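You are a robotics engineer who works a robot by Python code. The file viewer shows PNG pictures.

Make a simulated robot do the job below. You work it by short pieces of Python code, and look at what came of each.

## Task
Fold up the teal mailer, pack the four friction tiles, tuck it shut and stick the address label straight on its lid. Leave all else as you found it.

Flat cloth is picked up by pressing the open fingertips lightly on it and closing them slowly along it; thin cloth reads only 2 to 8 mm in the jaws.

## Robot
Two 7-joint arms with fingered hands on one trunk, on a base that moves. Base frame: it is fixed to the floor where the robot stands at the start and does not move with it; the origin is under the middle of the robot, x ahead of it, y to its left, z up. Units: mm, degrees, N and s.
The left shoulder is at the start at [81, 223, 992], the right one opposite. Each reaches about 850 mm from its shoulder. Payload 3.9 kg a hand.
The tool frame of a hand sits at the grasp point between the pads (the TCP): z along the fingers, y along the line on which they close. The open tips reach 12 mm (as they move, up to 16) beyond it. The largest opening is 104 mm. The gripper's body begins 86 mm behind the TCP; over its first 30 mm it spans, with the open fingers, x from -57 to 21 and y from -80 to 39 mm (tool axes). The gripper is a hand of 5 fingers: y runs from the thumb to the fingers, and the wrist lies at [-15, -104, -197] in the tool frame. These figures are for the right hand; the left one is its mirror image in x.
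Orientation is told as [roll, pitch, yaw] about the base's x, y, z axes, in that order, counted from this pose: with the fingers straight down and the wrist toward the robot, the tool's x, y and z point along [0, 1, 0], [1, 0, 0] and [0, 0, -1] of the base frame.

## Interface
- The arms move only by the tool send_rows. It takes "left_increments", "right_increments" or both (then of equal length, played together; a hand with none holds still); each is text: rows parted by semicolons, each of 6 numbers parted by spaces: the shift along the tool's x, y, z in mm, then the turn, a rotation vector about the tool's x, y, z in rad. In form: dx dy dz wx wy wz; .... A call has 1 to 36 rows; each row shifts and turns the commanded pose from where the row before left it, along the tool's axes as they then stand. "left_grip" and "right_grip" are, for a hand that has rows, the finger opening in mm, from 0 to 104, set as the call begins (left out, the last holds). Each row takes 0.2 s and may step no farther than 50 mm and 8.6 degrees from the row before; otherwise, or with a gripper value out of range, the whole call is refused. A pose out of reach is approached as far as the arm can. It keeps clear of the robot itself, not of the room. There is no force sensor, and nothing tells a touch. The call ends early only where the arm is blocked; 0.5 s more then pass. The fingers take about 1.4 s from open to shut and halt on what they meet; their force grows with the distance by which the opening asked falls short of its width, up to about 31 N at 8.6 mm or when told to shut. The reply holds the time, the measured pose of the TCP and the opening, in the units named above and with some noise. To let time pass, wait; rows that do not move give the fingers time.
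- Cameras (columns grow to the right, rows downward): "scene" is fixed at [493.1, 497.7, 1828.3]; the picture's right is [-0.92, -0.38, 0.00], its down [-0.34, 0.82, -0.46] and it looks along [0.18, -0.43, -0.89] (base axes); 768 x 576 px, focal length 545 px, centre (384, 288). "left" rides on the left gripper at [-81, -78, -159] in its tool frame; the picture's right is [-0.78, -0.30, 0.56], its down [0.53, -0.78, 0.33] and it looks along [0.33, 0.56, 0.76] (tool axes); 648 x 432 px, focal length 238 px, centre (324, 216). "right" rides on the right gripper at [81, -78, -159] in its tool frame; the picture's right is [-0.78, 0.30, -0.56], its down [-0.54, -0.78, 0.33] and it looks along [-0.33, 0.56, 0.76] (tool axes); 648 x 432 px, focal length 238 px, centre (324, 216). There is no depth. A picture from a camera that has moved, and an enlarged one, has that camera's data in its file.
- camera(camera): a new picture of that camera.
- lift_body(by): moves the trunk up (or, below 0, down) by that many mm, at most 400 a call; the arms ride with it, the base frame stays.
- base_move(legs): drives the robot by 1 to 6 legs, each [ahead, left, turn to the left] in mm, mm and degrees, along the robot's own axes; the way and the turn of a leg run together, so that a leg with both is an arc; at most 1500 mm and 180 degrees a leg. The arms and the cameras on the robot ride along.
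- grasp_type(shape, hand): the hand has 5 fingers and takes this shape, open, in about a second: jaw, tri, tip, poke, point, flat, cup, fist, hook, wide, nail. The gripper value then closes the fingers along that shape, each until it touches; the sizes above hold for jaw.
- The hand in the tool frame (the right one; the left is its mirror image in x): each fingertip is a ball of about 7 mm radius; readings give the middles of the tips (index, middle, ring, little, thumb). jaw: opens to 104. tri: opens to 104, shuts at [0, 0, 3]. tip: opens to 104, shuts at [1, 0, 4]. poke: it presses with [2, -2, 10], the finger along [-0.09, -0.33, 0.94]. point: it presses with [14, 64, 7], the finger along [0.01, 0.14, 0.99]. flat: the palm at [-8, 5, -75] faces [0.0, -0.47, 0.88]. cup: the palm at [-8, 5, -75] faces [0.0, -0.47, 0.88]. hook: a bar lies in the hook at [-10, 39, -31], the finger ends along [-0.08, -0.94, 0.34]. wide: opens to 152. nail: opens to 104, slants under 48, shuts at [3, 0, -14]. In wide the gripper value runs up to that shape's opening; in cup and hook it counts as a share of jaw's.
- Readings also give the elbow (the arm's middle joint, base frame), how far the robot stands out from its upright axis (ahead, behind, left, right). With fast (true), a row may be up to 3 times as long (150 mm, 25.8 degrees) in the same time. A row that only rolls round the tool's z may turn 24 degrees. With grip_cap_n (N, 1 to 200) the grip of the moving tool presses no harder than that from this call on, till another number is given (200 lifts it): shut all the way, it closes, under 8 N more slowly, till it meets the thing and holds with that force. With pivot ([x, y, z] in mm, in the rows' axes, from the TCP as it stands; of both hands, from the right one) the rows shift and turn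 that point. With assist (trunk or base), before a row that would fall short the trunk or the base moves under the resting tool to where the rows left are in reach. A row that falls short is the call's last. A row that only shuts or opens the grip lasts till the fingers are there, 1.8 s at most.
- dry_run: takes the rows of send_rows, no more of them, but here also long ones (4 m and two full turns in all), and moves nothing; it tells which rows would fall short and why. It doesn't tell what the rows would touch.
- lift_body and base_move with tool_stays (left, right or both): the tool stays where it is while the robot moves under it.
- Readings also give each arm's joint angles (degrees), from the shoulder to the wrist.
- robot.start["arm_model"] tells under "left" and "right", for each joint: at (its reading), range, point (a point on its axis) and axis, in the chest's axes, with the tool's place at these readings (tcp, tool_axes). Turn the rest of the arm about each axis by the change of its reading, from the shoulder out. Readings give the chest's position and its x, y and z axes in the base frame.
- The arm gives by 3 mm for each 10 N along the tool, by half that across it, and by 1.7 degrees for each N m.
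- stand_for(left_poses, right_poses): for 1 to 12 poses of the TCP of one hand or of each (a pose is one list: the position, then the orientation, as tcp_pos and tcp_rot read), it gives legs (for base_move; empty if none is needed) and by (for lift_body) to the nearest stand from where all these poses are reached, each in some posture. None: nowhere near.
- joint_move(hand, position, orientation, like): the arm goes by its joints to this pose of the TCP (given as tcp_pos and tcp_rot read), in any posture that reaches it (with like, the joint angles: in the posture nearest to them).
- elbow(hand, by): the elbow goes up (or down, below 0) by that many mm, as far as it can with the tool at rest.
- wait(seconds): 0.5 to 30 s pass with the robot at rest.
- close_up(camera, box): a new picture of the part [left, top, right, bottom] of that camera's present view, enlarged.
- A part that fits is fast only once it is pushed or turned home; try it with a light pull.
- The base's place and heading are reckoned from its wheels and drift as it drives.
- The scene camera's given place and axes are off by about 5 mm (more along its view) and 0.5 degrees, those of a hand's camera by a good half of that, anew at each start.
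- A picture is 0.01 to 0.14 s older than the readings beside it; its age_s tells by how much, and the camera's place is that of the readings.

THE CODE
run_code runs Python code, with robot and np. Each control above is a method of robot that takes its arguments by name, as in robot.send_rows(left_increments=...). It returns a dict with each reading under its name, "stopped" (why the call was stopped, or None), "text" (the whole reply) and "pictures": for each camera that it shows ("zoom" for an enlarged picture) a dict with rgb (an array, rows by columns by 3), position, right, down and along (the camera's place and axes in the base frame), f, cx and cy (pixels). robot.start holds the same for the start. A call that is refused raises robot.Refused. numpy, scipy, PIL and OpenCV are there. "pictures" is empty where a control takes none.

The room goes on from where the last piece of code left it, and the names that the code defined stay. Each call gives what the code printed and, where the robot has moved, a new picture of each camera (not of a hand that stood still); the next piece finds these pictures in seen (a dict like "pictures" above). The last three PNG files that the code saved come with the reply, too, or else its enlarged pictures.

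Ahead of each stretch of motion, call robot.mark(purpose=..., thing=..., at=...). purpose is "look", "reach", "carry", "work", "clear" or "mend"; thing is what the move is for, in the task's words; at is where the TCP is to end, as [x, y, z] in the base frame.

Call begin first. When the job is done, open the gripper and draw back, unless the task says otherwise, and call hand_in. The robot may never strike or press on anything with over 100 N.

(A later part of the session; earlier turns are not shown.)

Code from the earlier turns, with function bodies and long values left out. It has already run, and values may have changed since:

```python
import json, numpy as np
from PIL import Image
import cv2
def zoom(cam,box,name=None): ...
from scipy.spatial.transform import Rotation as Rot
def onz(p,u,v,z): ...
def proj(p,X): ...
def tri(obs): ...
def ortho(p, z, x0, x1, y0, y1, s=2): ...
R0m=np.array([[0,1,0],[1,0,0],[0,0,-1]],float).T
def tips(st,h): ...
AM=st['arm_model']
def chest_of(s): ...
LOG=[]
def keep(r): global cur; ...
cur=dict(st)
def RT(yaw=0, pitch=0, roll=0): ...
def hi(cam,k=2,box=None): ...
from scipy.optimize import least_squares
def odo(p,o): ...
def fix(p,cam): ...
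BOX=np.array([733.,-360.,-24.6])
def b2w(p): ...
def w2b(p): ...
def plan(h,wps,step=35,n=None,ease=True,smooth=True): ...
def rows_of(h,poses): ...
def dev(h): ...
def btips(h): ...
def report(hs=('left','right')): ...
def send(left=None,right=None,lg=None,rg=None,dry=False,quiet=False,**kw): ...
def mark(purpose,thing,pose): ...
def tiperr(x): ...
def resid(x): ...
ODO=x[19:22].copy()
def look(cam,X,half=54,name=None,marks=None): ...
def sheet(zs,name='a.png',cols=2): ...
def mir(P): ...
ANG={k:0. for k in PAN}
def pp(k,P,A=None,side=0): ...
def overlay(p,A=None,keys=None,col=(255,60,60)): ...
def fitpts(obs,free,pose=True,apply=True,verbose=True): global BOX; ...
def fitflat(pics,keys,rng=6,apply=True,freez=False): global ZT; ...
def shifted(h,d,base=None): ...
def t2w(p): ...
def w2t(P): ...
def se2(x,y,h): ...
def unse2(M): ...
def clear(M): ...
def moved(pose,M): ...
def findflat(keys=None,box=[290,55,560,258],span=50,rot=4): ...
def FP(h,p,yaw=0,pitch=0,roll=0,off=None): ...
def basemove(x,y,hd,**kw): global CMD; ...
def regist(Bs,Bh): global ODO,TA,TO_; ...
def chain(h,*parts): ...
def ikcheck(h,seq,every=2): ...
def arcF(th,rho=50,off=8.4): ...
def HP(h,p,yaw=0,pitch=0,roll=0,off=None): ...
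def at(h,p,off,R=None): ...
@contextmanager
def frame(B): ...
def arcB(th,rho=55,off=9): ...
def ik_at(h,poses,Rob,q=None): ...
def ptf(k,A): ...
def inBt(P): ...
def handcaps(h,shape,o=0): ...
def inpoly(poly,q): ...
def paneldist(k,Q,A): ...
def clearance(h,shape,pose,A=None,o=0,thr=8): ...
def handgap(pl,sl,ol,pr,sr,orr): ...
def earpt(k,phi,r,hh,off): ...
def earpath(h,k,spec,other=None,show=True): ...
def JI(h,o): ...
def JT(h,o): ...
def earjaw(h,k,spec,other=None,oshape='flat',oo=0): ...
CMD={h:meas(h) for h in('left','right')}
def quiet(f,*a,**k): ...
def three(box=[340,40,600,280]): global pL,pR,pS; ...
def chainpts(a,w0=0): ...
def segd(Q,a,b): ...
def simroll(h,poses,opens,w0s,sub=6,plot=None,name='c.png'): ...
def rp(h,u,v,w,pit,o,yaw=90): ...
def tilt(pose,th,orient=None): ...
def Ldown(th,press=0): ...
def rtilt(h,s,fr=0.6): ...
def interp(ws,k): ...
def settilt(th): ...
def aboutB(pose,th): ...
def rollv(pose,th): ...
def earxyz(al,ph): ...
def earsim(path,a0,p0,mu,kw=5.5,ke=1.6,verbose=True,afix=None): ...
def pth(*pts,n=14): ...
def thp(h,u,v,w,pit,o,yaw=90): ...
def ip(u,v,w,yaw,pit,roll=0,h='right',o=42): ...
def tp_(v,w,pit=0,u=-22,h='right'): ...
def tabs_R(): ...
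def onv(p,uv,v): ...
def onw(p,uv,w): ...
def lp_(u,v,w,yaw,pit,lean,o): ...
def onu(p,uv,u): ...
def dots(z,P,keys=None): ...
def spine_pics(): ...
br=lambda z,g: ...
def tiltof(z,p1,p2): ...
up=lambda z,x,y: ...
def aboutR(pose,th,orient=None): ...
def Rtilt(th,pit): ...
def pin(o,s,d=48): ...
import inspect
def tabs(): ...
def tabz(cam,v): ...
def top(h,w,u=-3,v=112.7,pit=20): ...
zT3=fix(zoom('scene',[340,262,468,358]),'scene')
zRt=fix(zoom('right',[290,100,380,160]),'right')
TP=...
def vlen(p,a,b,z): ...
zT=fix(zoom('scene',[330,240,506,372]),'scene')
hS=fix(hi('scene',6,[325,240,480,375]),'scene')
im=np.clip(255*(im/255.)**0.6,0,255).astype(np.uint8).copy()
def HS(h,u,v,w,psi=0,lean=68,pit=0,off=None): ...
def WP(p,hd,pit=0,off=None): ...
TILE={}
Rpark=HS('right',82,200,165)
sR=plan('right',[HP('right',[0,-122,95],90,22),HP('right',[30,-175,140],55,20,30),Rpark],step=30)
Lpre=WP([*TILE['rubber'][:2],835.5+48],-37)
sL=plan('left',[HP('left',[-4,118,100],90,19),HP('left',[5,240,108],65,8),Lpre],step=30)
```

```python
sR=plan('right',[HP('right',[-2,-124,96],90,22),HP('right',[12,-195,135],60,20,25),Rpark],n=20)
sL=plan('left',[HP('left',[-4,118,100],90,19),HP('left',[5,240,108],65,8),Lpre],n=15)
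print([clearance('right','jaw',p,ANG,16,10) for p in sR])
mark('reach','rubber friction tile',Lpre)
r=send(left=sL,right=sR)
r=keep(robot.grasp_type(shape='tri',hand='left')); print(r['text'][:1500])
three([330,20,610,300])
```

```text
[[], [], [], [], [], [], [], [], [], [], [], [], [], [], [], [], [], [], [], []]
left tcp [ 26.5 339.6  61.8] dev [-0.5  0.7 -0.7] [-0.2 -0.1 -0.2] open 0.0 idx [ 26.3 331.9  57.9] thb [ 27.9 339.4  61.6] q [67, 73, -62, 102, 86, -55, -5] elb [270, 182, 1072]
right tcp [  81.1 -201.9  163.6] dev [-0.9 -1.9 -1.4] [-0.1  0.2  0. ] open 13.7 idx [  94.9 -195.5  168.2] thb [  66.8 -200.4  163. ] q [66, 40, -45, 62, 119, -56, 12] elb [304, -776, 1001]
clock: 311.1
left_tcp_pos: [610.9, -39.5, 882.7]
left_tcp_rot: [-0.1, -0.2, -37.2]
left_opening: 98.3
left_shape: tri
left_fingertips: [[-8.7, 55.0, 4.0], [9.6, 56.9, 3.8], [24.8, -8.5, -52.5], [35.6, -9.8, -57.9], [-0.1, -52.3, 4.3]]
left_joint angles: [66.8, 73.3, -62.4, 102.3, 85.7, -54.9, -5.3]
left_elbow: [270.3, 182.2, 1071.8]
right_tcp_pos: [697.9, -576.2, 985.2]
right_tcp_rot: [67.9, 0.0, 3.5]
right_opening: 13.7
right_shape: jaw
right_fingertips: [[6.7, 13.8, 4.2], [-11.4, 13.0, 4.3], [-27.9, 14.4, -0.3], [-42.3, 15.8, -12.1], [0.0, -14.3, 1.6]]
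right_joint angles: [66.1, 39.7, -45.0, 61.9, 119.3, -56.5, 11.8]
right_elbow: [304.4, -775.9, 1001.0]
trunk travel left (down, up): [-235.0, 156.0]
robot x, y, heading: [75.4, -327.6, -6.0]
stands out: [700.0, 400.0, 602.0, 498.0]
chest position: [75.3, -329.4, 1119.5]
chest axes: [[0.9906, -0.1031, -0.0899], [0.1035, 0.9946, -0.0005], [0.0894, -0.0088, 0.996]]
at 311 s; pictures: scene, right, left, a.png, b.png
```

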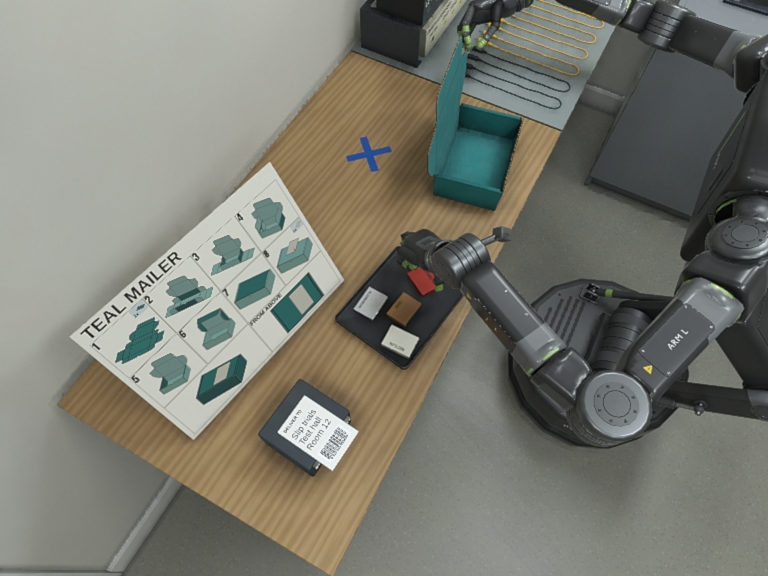

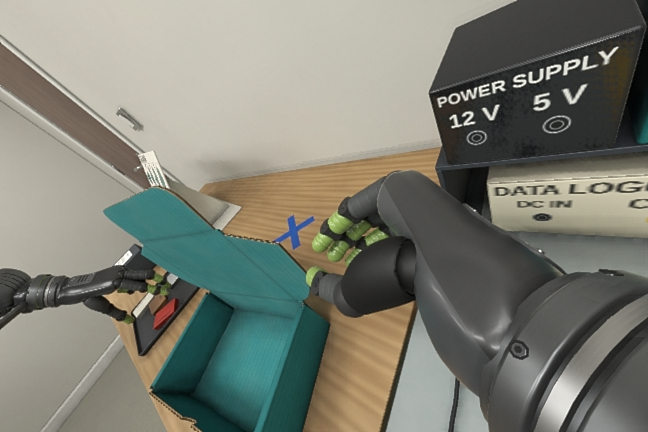

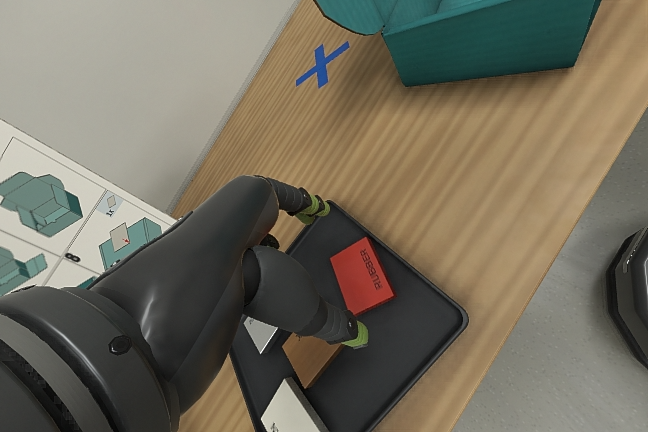

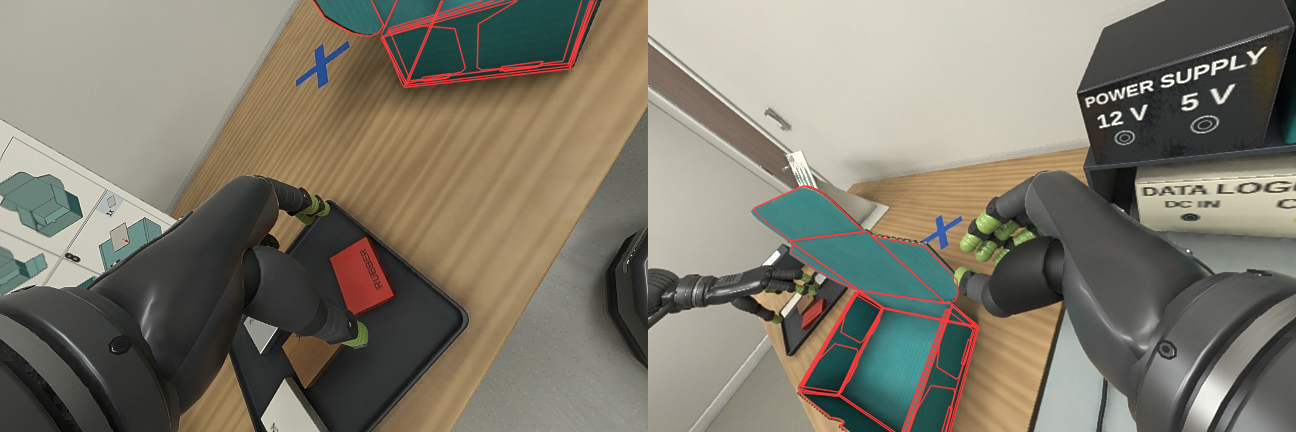

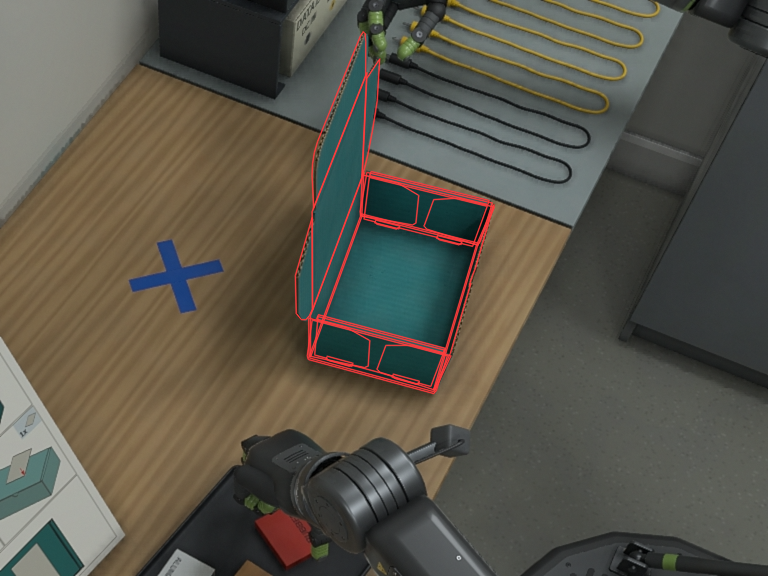

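```python
zs=[br(look('right',b2w([u,106,3]),half=18),2) for u in(-38,38)]
zS=fix(zoom('scene',[455,110,519,158]),'scene')
zL=fix(zoom('left',[295,215,457,323]),'left')
def tilebox(c,hd,zt=835.5):
    R=Rot.from_euler('z',hd,degrees=True).as_matrix(); return np.array([[c[0],c[1],zt]])+np.array([[29.7,22,0],[29.7,-22,0],[-29.7,-22,0],[-29.7,22,0]])@R.T
THD={'rubber':-37.2,'oak':76.5,'alu':80.3,'nylon':-5.1}
im=zL['rgb'].copy(); cv2.polylines(im,[np.round((proj(zL,tilebox(TILE['rubber'],THD['rubber']))-.5)*16).astype(np.int32)],True,(0,255,0),1,cv2.LINE_AA,4)
sheet(zs+[br(zS,1.8),im])
```

```text
at 311 s; pictures: a.png
```

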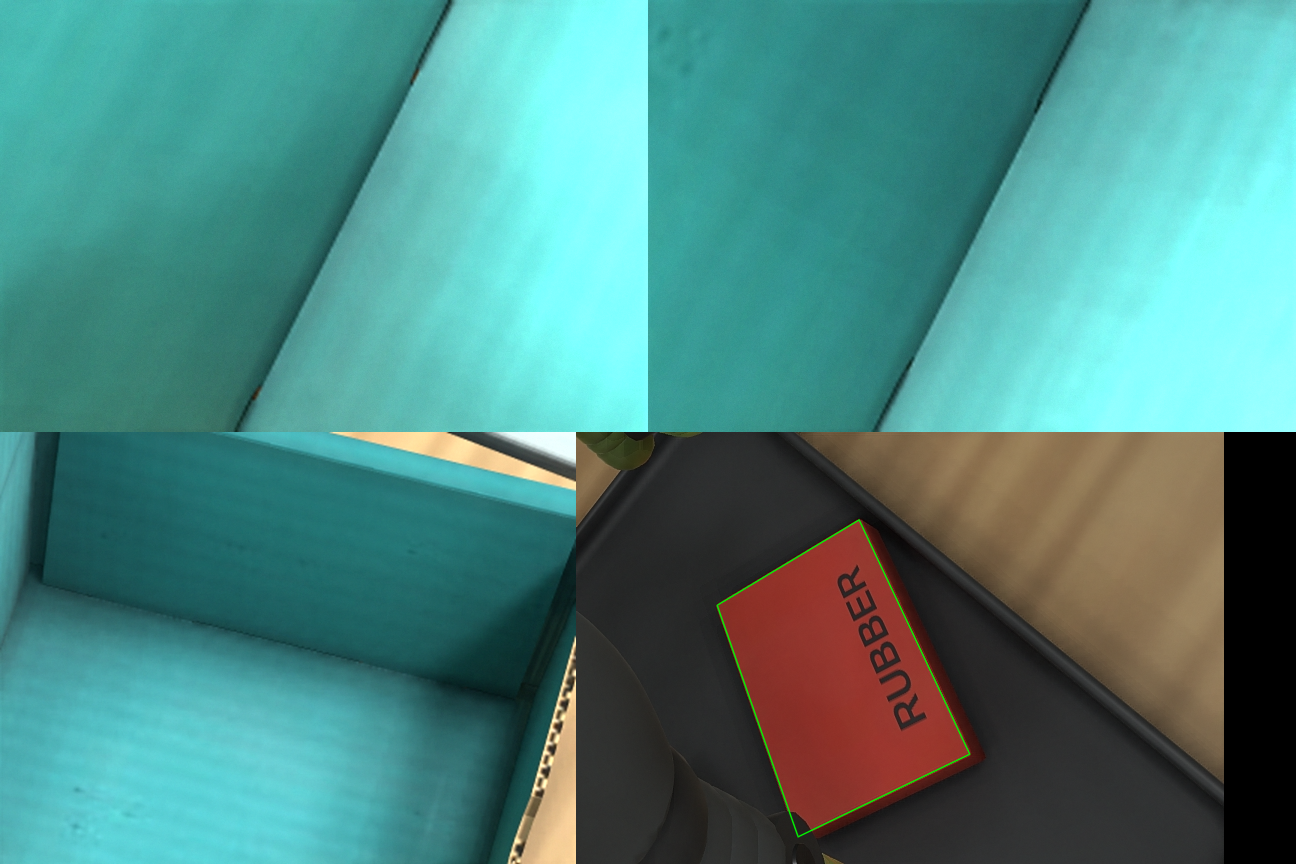

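```python
def tg(name,hd,side=0,fwd=0,z=838.8):
    c=TILE[name]; a=np.radians(hd); p=np.array([c[0],c[1],z])+side*np.array([-np.sin(a),np.cos(a),0])+fwd*np.array([np.cos(a),np.sin(a),0]); return WP(p,hd)
def up(p,d): return p[0]+[0,0,d],p[1]
G=tg('rubber',-37.2,side=6)
mark('reach','rubber friction tile',G)
r=send(left=interp([CMD['left'],up(G,18),G],[3,3]),lg=67)
print(cur['left_fingertips'],tips(cur,'left').round(1)[[0,1,4]])
zL=fix(zoom('left',[270,170,450,290]),'left'); Image.fromarray(zL['rgb']).save('a.png')
```

```text
left tcp [ 31.2 344.   16.8] dev [ 0.4  0.5 -1. ] [-0.3 -0.  -0. ] open 66.4 idx [ 56.3 311.4  12.8] thb [  0.7 370.6  14.2] q [62, 72, -64, 100, 84, -49, -8] elb [272, 180, 1061]
[[-8.4, 40.3, 4.2], [9.0, 40.9, 3.2], [24.1, -7.1, -56.6], [36.3, -7.4, -61.3], [0.3, -40.5, 2.5]] [[642.4 -65.8 833.8]
 [653.4 -52.3 834.7]
 [583.3 -10.  835.2]]
at 313 s; pictures: scene, left, a.png
```

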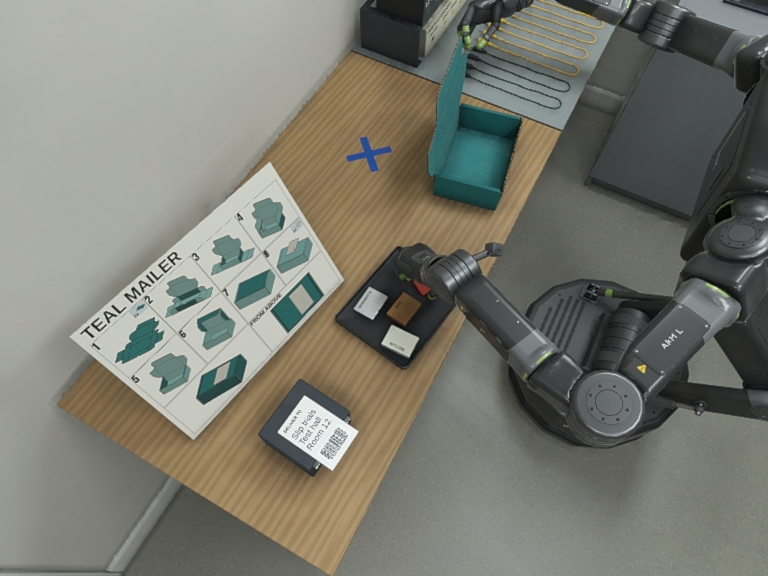

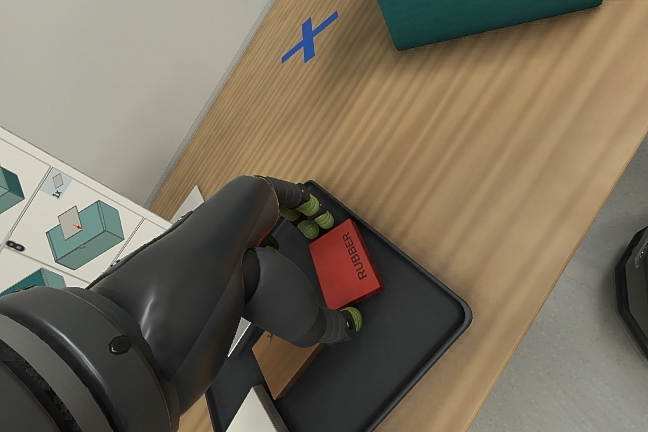

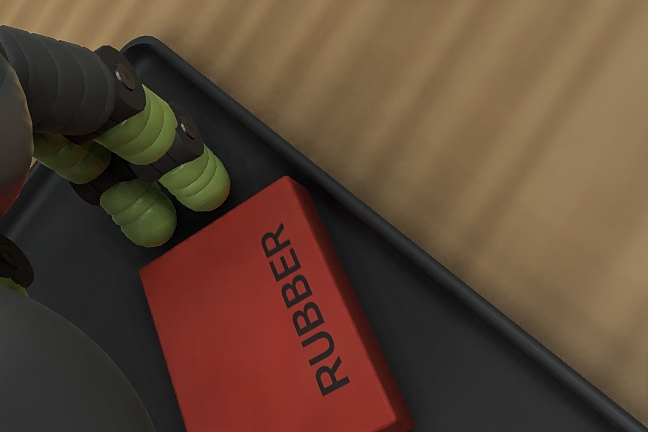

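```python
def tg(name,hd,side=0,fwd=0,z=837.2,pit=0.8):
    c=TILE[name]; a=np.radians(hd); p=np.array([c[0],c[1],z])+side*np.array([-np.sin(a),np.cos(a),0])+fwd*np.array([np.cos(a),np.sin(a),0]); return WP(p,hd,pit)
G=tg('rubber',-37.2,side=6)
send(left=[G],quiet=True)
print(tips(cur,'left').round(1)[[0,1,4]], dev('left'))
r=send(left=[G],lg=0,grip_cap_n=14)
print(cur['left_fingertips'],tips(cur,'left').round(1)[[0,1,4]])
zL=fix(zoom('left',[285,200,420,335-45]),'left'); zL=fix(zoom('left',[255,205,450,335]),'left'); Image.fromarray(zL['rgb']).save('a.png')
```

```text
[[641.2 -65.7 833.3]
 [652.2 -52.2 834.3]
 [582.1  -9.9 833.8]] (array([-0.9,  0.7, -0.3]), array([-0.1, -0.1, -0. ]))
left tcp [ 29.8 344.3  15.7] dev [-1.   0.8 -0.5] [-0.1 -0.1 -0. ] open 54.1 idx [ 49.9 315.4  12.7] thb [  3.1 366.8  12.3] q [62, 72, -64, 100, 84, -48, -8] elb [269, 182, 1062]
[[-8.8, 34.0, 3.5], [9.7, 34.0, 3.8], [23.7, -6.7, -59.7], [35.9, -8.4, -66.8], [-0.3, -35.0, 2.9]] [[635.8 -62.1 833.7]
 [647.  -47.4 833.4]
 [586.  -13.6 833.3]]
at 315 s; pictures: scene, left, a.png
```

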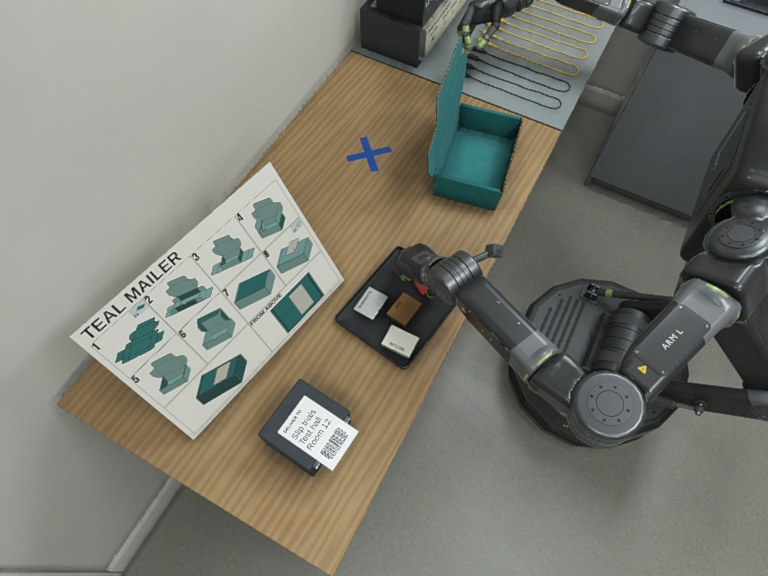

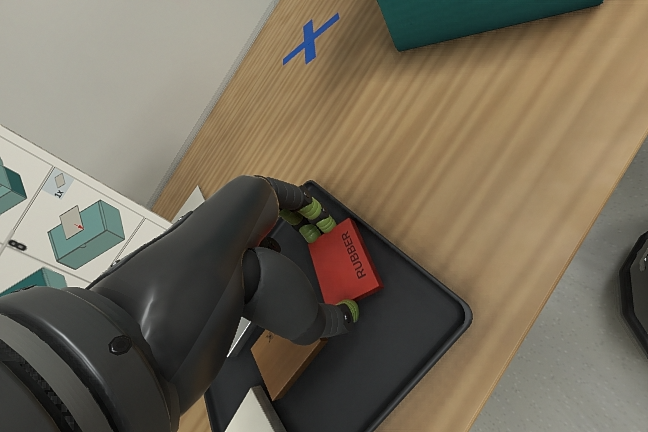

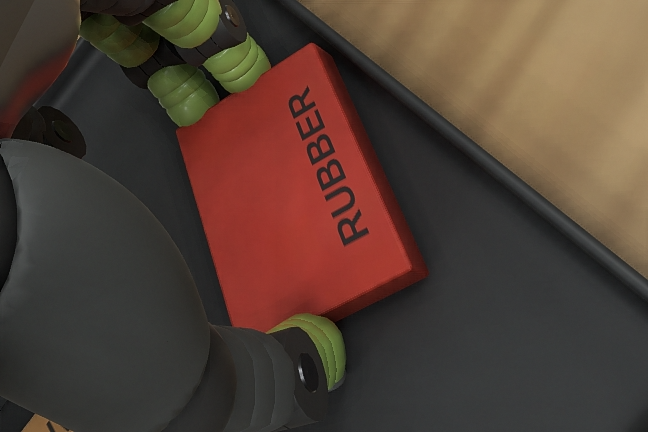

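```python
PA=HP('left',[6,-42,14.3],90,0.8)
mark('carry','rubber friction tile',PA)
r=send(left=interp([G,up(G,24)],[3]))
zL2=fix(zoom('left',[255,205,450,335]),'left'); sheet([zL,zL2])
wp=[HP('left',[18,270,88],55,1),HP('left',[7,150,100],80,1),HP('left',[6,40,96],90,1),HP('left',[6,-36,58],90,1),PA]
sL=plan('left',wp,n=18)
for p in sL: print(w2b(p[0]).round(),clearance('left','jaw',p,ANG,56,10))
r=robot.dry_run(left_increments=rows_of('left',sL)[0]); print(r['text'])
```

```text
left tcp [ 30.8 344.   39.7] dev [-0.   0.6 -0.5] [-0.1 -0.1 -0. ] open 54.0 idx [ 50.9 315.2  36.7] thb [  4.1 366.6  36.3] q [64, 73, -62, 101, 85, -51, -7] elb [272, 184, 1065]
[ 27. 328.  55.] []
[ 24. 311.  68.] []
[ 21. 292.  80.] []
[ 18. 272.  88.] []
[ 16. 249.  92.] []
[ 13. 224.  95.] []
[ 10. 196.  98.] []
[  8. 167. 100.] []
[  6. 137. 100.] []
[  6. 107.  99.] []
[ 6. 77. 98.] []
[ 6. 49. 97.] []
[ 6. 22. 93.] []
[ 6. -6. 83.] []
[  6. -27.  70.] []
[  6. -37.  56.] []
[  6. -40.  37.] []
[  6. -42.  14.] ['base:thb -0', 'table:thb 3']
every row is in reach
left fingertips at the last pose, as now bent (base frame): [[606.0, -456.0, 832.0], [624.0, -454.0, 832.0], [638.0, -413.0, 900.0], [650.0, -412.0, 905.0], [611.0, -386.0, 832.0]]
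at 316 s; pictures: scene, left, a.png
```

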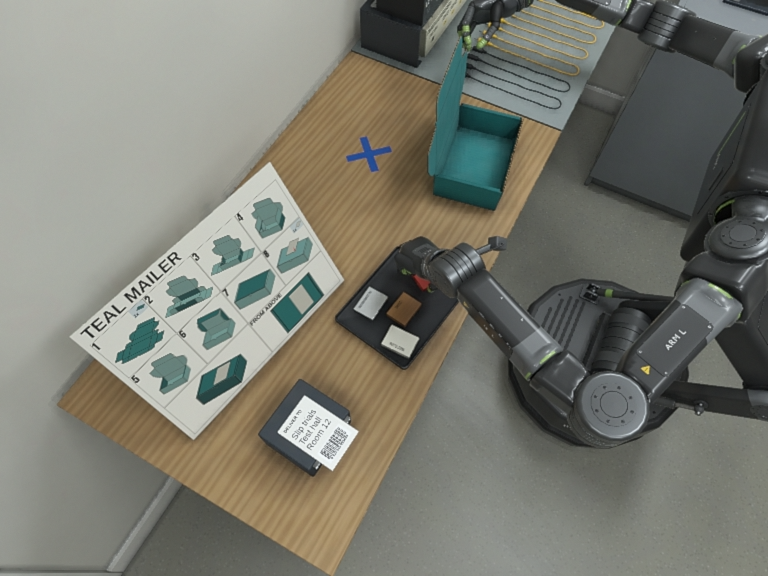

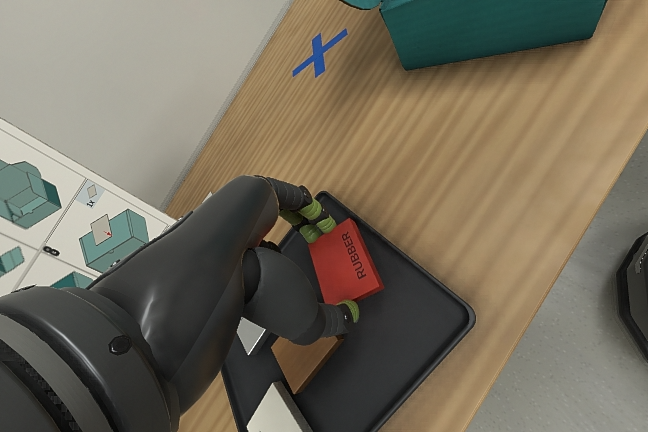

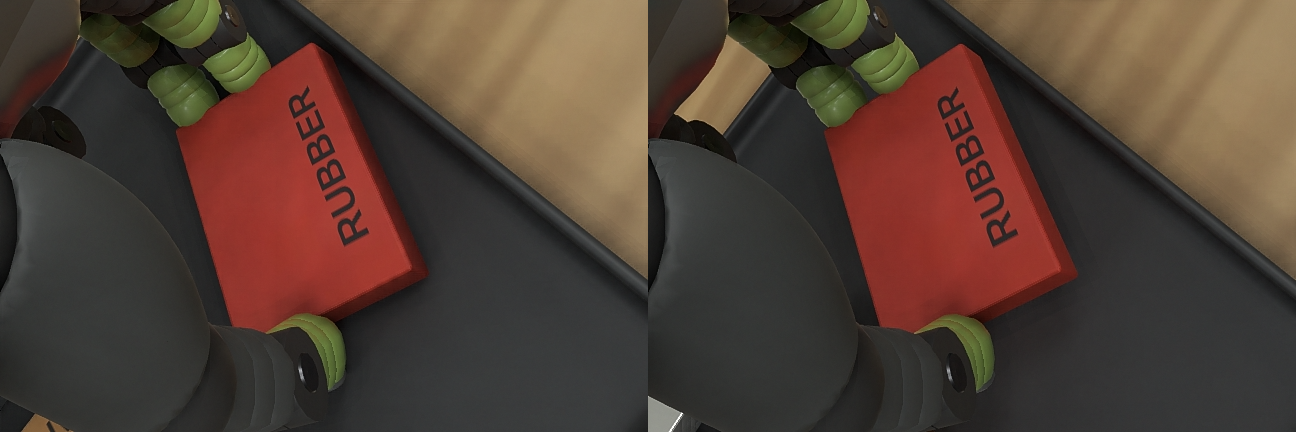

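```python
def soft(h,wp,n,last=5):
    s=plan(h,wp[:-1]+[up(wp[-1],last)],n=n); return s+[wp[-1]]
sL=soft('left',wp,18)
r=send(left=sL)
print(btips('left')[[0,1,4]])
three([380,60,560,240])
```

```text
left tcp [  6.  -40.7  15.5] dev [-0.   1.3  1.2] [-0.2 -0.2 -0.1] open 54.0 idx [ -2.9 -74.7  12.6] thb [ 5.7 -5.7 12. ] q [75, 18, -72, 74, 88, -62, -32] elb [444, -62, 1014]
[[ -2.9 -74.7  12.6]
 [ 15.6 -74.7  12.3]
 [  5.7  -5.7  12. ]]
at 321 s; pictures: scene, left, a.png, b.png
```

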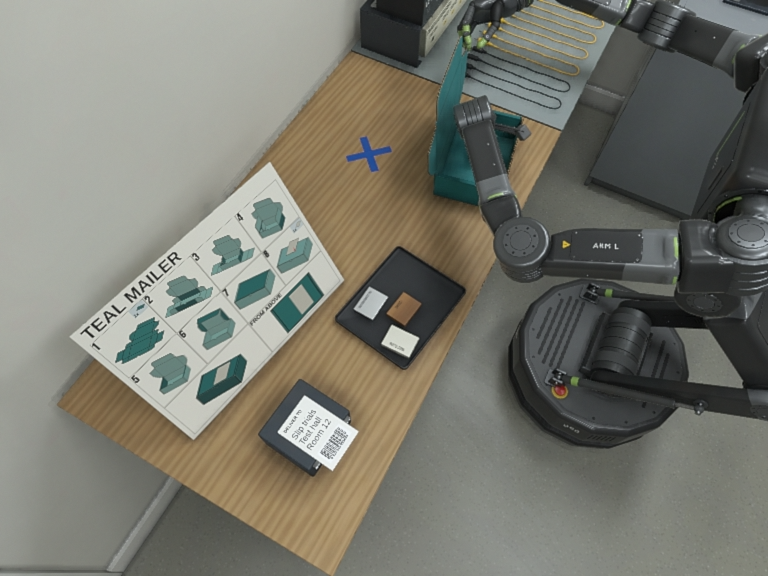

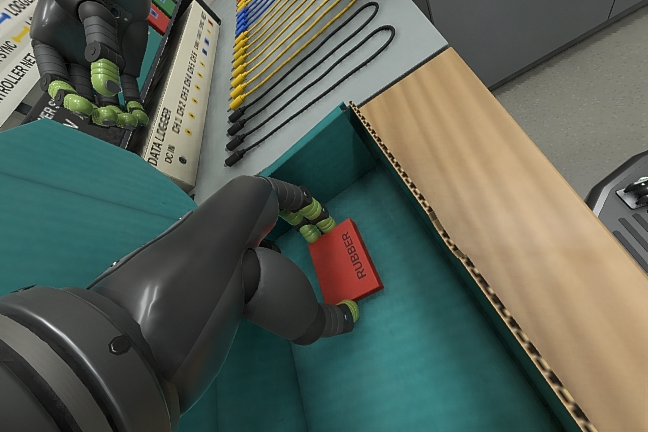

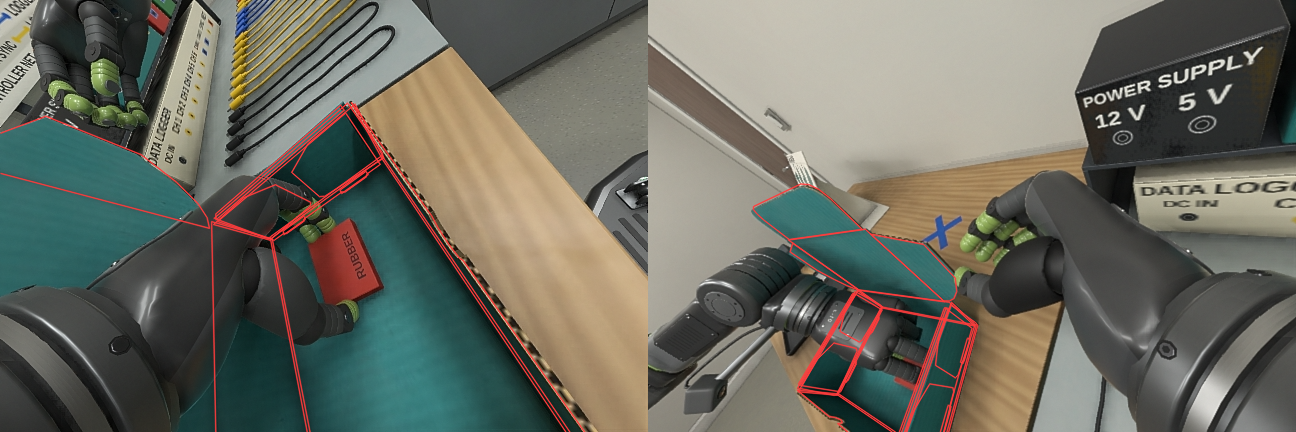

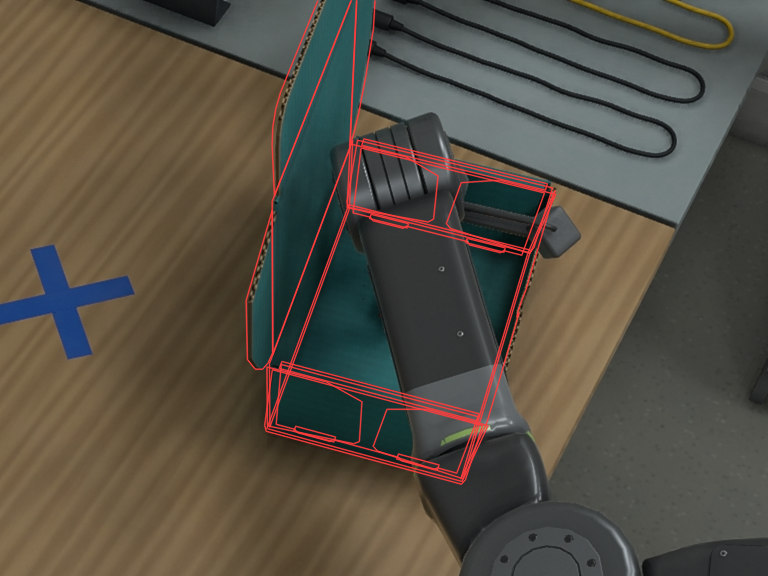

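```python
G=tg('alu',-99.7,side=0)
wp=[HP('left',[6,-39,55],90,1),HP('left',[6,40,95],90,1),HP('left',[7,190,100],92,1),HP('left',[70,350,82],99,1),up(G,30),G]
sL=soft('left',wp,20)
print([clearance('left','jaw',p,ANG,70,10) for p in sL])
r=robot.dry_run(left_increments=rows_of('left',sL)[0]); print(r['text'])
if r['text'].startswith('every'):
    mark('clear','rubber friction tile',up(PA,40))
    send(left=[CMD['left']],lg=69,quiet=True)
    mark('reach','aluminium friction tile',G)
    r=send(left=sL)
    print(tips(cur,'left').round(1)[[0,1,4]])
    zL=fix(zoom('left',[255,190,450,320+15]),'left'); zS=fix(zoom('scene',[420,100,540,220]),'scene'); sheet([zL,zS])
```

```text
[[], [], [], [], [], [], [], [], [], [], [], [], [], [], [], [], [], [], [], ['table:thb 10'], ['table:thb 5']]
left hand would fall short: row 18, 19 (row 18: joint 4 at its end (1 is at the shoulder); short by 10.0 mm and 0.0 degrees; the last pose is in reach with the trunk moved by -50.0 mm; with assist the robot looks for a place from which the rows are in reach)
left fingertips at the last pose, as now bent (base frame): [[677.0, 20.0, 833.0], [695.0, 17.0, 833.0], [717.0, 53.0, 902.0], [729.0, 53.0, 907.0], [698.0, 87.0, 833.0]]
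at 321 s; pictures: scene
```

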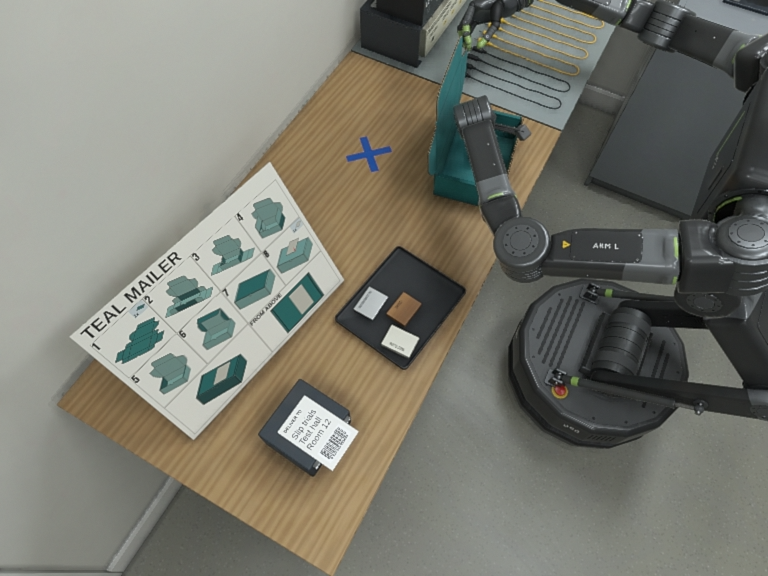

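```python
for dz in (90,62,30):
    s=plan('left',wp[:4]+[up(G,dz)],n=19); r=robot.dry_run(left_increments=rows_of('left',s)[0]); print(dz,r['text'].split('\n')[0])
def pl(p): 
    R=p[1]@R0m.T; e=Rot.from_matrix(R).as_euler('xyz',degrees=True); return [*map(float,p[0]),*map(float,e)]
print(pl(G))
print(robot.stand_for(left_poses=[pl(G),pl(tg('nylon',-95.1)),pl(PA)])['text'])
cp,cR=chest_of(cur); print('shoulder',cp+cR@np.array(AM['left']['point'][1]),'wrist',G[0]+G[1]@np.array([15,-104,-197.]))
print([ (round(l['clock']),np.round(l['chest position']).tolist(),np.round(l['chest axes'][0],2).tolist()) for l in LOG[:12] if 'chest position' in l], robot.start['chest position'],robot.start['chest axes'])
```

```text
90 left hand would fall short: row 19 (row 19: the arm is stretched; short by 18.0 mm and 1.0 degrees; the last pose is in reach with the trunk moved by -100.0 mm; with assist the robot looks for a place from which the rows are in reach)
62 left hand would fall short: row 19 (row 19: the arm is stretched; short by 17.0 mm and 1.0 degrees; the last pose is in reach with the trunk moved by -50.0 mm; with assist the robot looks for a place from which the rows are in reach)
30 left hand would fall short: row 19 (row 19: the arm is stretched; short by 21.0 mm and 1.0 degrees; the last pose is in reach with the trunk moved by -50.0 mm; with assist the robot looks for a place from which the rows are in reach)
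[692.2332866587054, 51.57571573870564, 837.2, 0.0, -0.8000000000000012, -99.7]
legs: [[150.0, 75.0, 0.0]]
by: 0.0
shoulder [ 136.95589 -113.34823 1117.25081] wrist [ 725.00346449  154.26276947 1032.72873047]
[(1, [45.0, -0.0, 1001.0], [0.97, 0.0, -0.25]), (2, [45.0, -0.0, 1001.0], [0.97, 0.0, -0.25]), (4, [-2.0, -1.0, 1121.0], [1.0, 0.0, -0.09]), (6, [234.0, -135.0, 1120.0], [0.91, -0.41, -0.09]), (10, [234.0, -133.0, 1119.0], [0.91, -0.41, -0.09]), (12, [233.0, -133.0, 1119.0], [0.91, -0.41, -0.09]), (14, [233.0, -134.0, 1120.0], [0.91, -0.41, -0.09]), (21, [231.0, -134.0, 1120.0], [0.91, -0.41, -0.09]), (24, [231.0, -133.0, 1120.0], [0.91, -0.41, -0.09]), (26, [232.0, -134.0, 1121.0], [0.91, -0.41, -0.09]), (38, [231.0, -134.0, 1121.0], [0.91, -0.41, -0.09]), (41, [235.0, -135.0, 1118.0], [0.91, -0.41, -0.09])] [45.1, -0.4, 1001.4] [[0.9679, 0.0, -0.2513], [0.0, 1.0, 0.0002], [0.2513, -0.0002, 0.9679]]
at 321 s; pictures: scene
```

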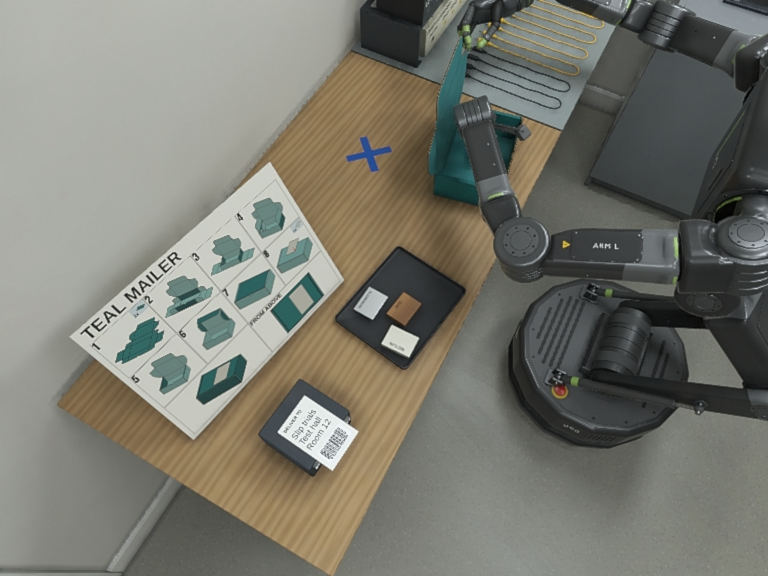

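```python
hd=np.radians(cur['robot x, y, heading'][2]); fw=np.array([np.cos(hd),np.sin(hd),0])
Gp=(up(G,42)[0]-70*fw,G[1])
sL=plan('left',[HP('left',[6,-39,55],90,1),HP('left',[6,40,95],90,1),HP('left',[10,190,100],93,1),HP('left',[32,340,82],99,1),Gp],n=17)
print([clearance('left','jaw',p,ANG,70,10) for p in sL])
r=robot.dry_run(left_increments=rows_of('left',sL)[0]); print(r['text'])
assert r['text'].startswith('every')
mark('clear','rubber friction tile',up(PA,40))
send(left=[CMD['left']],lg=69,quiet=True)
mark('reach','aluminium friction tile',G)
r=send(left=sL)
x,y,h_=cur['robot x, y, heading']
basemove(x+70*fw[0],y+70*fw[1],h_,tool_stays='right'); report()
three([380,60,560,240])
```

```text
[[], [], [], [], [], [], [], [], [], [], [], [], [], [], [], [], []]
every row is in reach
left fingertips at the last pose, as now bent (base frame): [[608.0, 28.0, 875.0], [625.0, 25.0, 875.0], [648.0, 61.0, 944.0], [660.0, 61.0, 949.0], [628.0, 94.0, 874.0]]
left tcp [ 43.4 438.2  56.9] dev [-0.6  1.2 -1.3] [-0.3 -0.   0.3] open 69.3 idx [ 25.4 400.5  53.2] thb [ 53.  480.3  52.7] q [76, 56, -60, 51, 111, -100, -97] elb [350, 130, 1062]
stopped None [150.3, -342.9, -6.2]
left tcp [111.9 425.2  57.1] dev [-7.3 10.  -1.1] [-0.3 -0.   0.5] open 69.3 idx [ 93.8 387.5  53.4] thb [121.4 467.3  52.9] q [76, 56, -60, 51, 111, -100, -97] elb [420, 121, 1062]
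right tcp [  78.8 -201.5  164.7] dev [-3.2 -1.5 -0.3] [ 0.  -0.  -0.1] open 13.7 idx [  92.6 -195.1  169.3] thb [  64.5 -200.   164.1] q [57, 52, -44, 84, 120, -48, 20] elb [311, -828, 994]
at 329 s; pictures: scene, left, a.png, b.png
```

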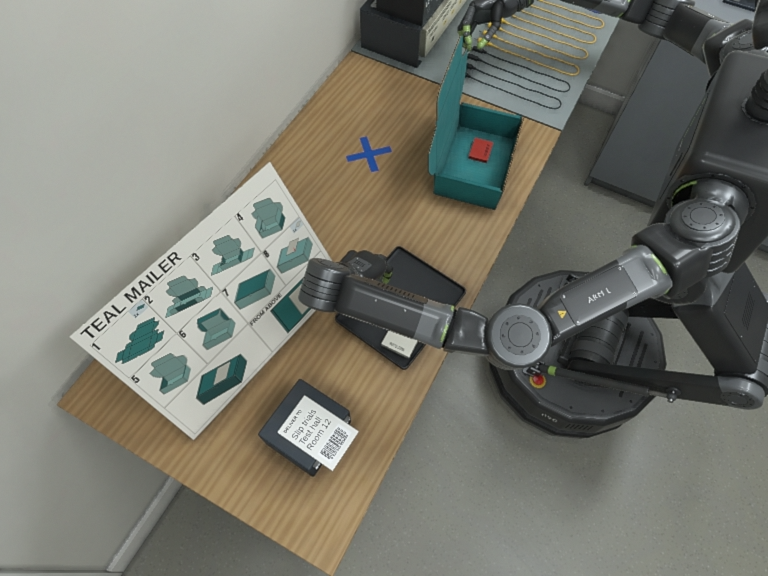

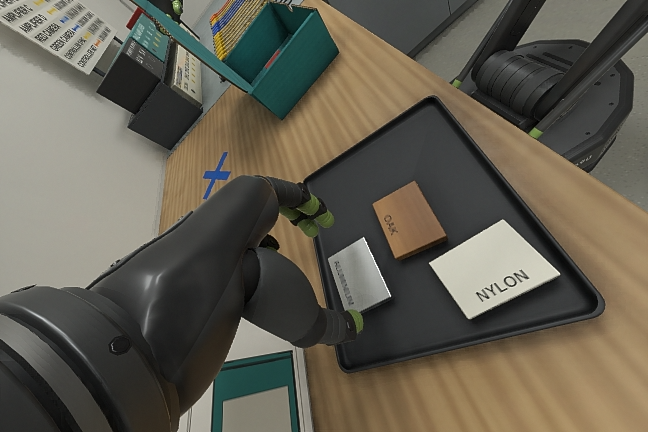

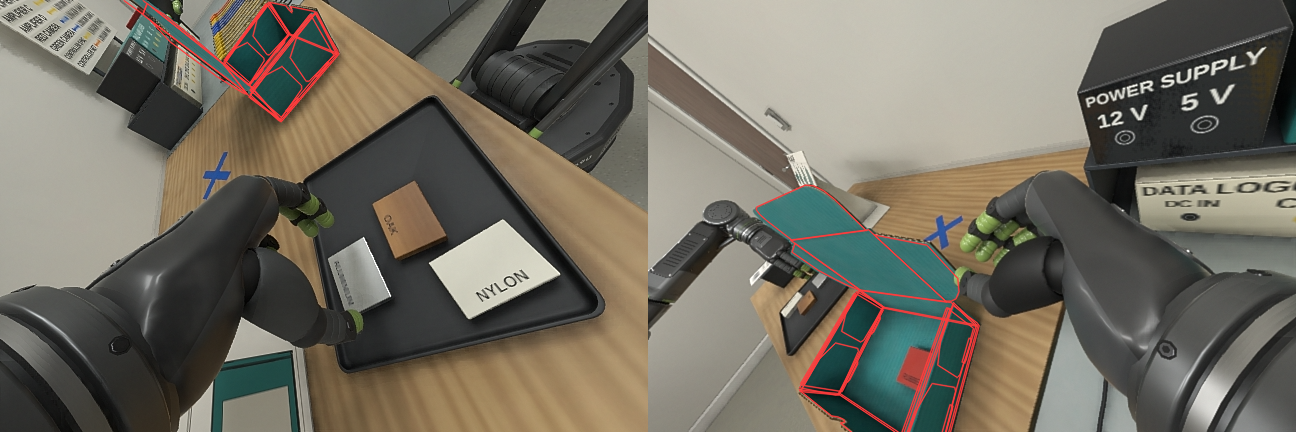

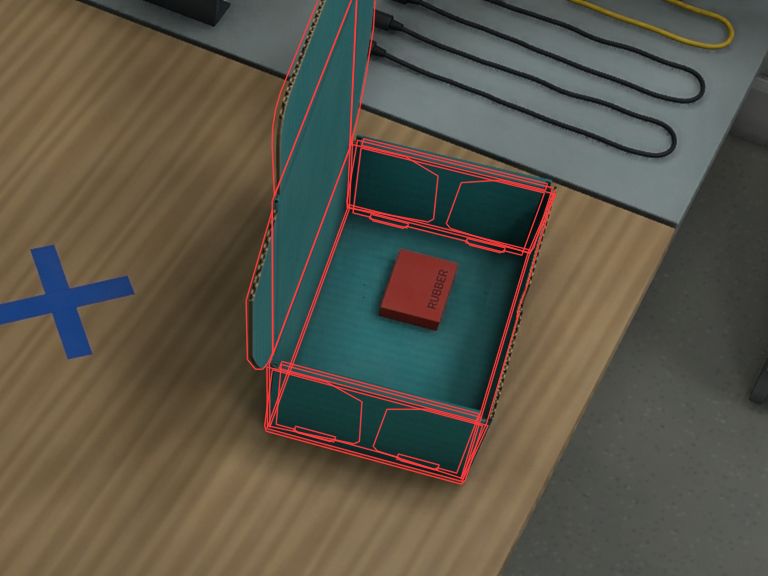

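```python
import re
print(cur['chest position'],cur['robot x, y, heading'],[ (l['robot x, y, heading'],l['chest position']) for l in LOG[-4:]])
def cmdcheck(h,fixit=True):
    # the dry run tells where the fingertips would be at the commanded pose
    E=[]
    rng=np.random.default_rng(0)
    for i in range(6):
        d=rng.uniform(-1,1,3).round(2)
        t=robot.dry_run(**{h+'_increments':'%g %g %g 0 0 0'%tuple(d)})['text']; T=np.array(eval(re.search(r'(\[\[.*\]\])',t).group(1)))
        E.append((T-(CMD[h][0]+(np.array(cur[h+'_fingertips'])+d)@CMD[h][1].T)).mean(0))
    e=np.mean(E,0); print(h,'cmd error',e.round(2))
    if fixit: CMD[h]=(CMD[h][0]+e,CMD[h][1])
cmdcheck('left'); cmdcheck('right'); report()
zL=fix(zoom('left',[310,160,580,340]),'left'); im=zL['rgb'].copy()
for k in('alu','oak','nylon'): cv2.polylines(im,[np.round((proj(zL,tilebox(TILE[k],THD[k]))-.5)*16).astype(np.int32)],True,(0,255,0),1,cv2.LINE_AA,4)
Image.fromarray(cv2.resize(im,None,fx=2,fy=2,interpolation=cv2.INTER_CUBIC)).save('a.png')
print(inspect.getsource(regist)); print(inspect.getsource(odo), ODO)
```

```text
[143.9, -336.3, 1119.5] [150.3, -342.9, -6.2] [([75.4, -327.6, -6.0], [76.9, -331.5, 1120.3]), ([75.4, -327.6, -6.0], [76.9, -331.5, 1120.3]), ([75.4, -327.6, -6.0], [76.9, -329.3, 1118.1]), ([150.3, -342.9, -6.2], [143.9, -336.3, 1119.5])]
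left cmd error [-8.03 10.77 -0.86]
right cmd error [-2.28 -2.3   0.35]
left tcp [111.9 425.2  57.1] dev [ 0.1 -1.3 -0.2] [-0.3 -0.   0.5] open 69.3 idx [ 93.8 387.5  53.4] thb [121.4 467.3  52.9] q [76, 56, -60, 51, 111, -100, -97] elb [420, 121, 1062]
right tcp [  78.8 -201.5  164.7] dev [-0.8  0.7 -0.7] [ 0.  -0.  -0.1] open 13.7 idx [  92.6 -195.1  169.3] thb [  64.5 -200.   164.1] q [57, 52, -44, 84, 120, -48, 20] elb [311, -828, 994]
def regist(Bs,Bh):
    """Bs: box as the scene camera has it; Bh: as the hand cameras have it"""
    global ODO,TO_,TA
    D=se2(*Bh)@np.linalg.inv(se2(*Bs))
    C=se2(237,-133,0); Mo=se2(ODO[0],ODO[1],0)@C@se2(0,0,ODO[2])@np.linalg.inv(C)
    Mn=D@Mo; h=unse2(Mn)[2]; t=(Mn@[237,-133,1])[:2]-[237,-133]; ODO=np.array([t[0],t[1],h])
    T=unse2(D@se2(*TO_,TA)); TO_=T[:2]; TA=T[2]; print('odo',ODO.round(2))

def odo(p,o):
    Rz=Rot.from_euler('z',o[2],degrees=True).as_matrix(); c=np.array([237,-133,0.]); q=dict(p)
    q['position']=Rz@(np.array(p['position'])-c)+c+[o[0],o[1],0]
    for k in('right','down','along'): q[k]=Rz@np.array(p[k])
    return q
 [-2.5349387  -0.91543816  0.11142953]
at 329 s; pictures: scene, a.png
```

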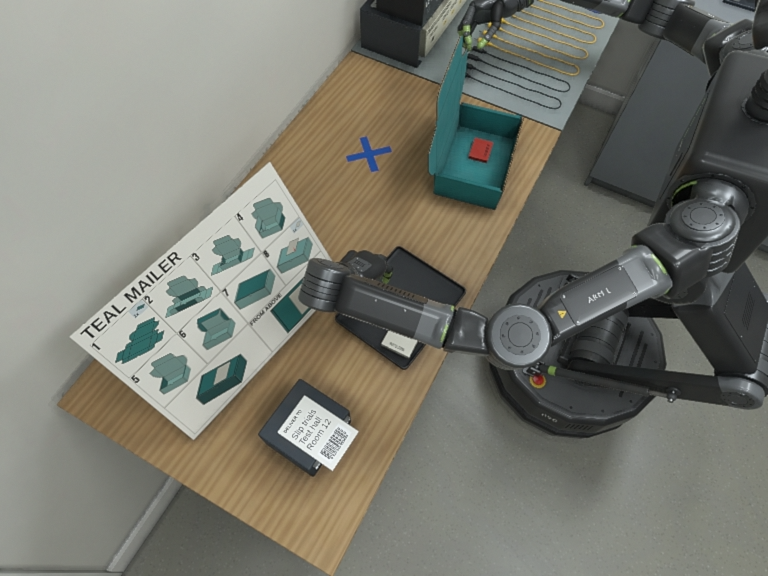

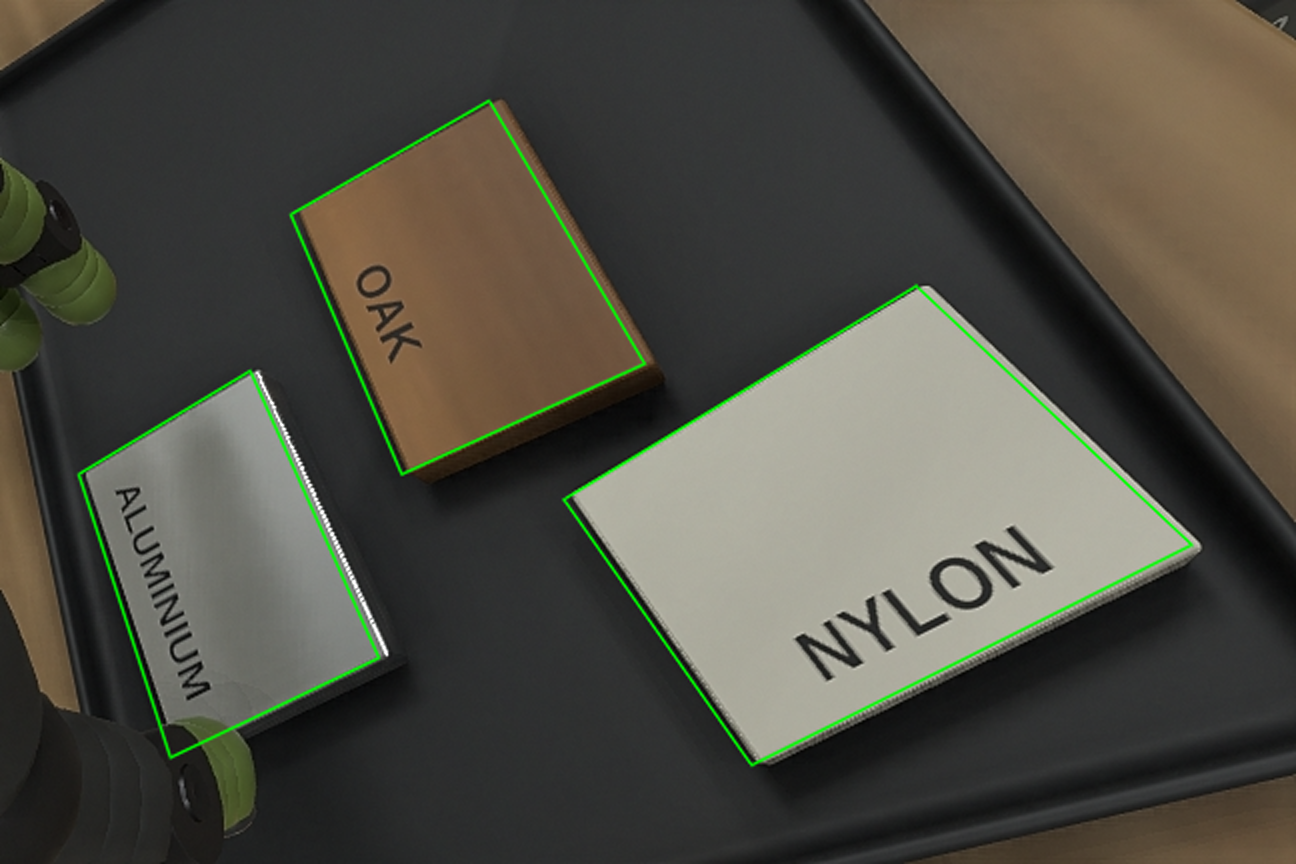

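```python
d=np.array([-1.5,0.5,0])
for k in TILE: TILE[k]=TILE[k]+d
B0=BOX.copy(); BOX[:2]+=d[:2]; regist(B0,BOX)
G=tg('alu',-99.7,z=837.3)
r=send(left=soft('left',[up(G,20),G],4))
print(tips(cur,'left').round(1)[[0,1,4]])
zL=fix(zoom('left',[255,190,450,320]),'left')
T=tips(cur,'left')[[0,1,4],2]
if T.max()<834.6:
    r=send(left=[G],lg=0,grip_cap_n=16)
    zL2=fix(zoom('left',[255,190,450,320]),'left'); sheet([zL,zL2])
else: sheet([zL])
```

```text
odo [-4.03 -0.42  0.11]
left tcp [113.1 425.1  14.9] dev [-0.1 -0.4 -1.4] [-0.3 -0.   0.2] open 69.3 idx [ 95.  387.4  11.2] thb [122.7 467.2  10.7] q [71, 55, -60, 49, 110, -97, -101] elb [419, 116, 1044]
[[674.9  13.  832.2]
 [692.9   8.9 832.4]
 [697.7  94.3 831.7]]
left tcp [113.3 425.2  14.6] dev [ 0.1 -0.3 -1.7] [-0.3 -0.   0.3] open 54.0 idx [ 97.1 394.5  11.5] thb [121.2 460.3  10.8] q [71, 55, -60, 49, 110, -97, -101] elb [419, 116, 1044]
at 332 s; pictures: scene, left, a.png
```

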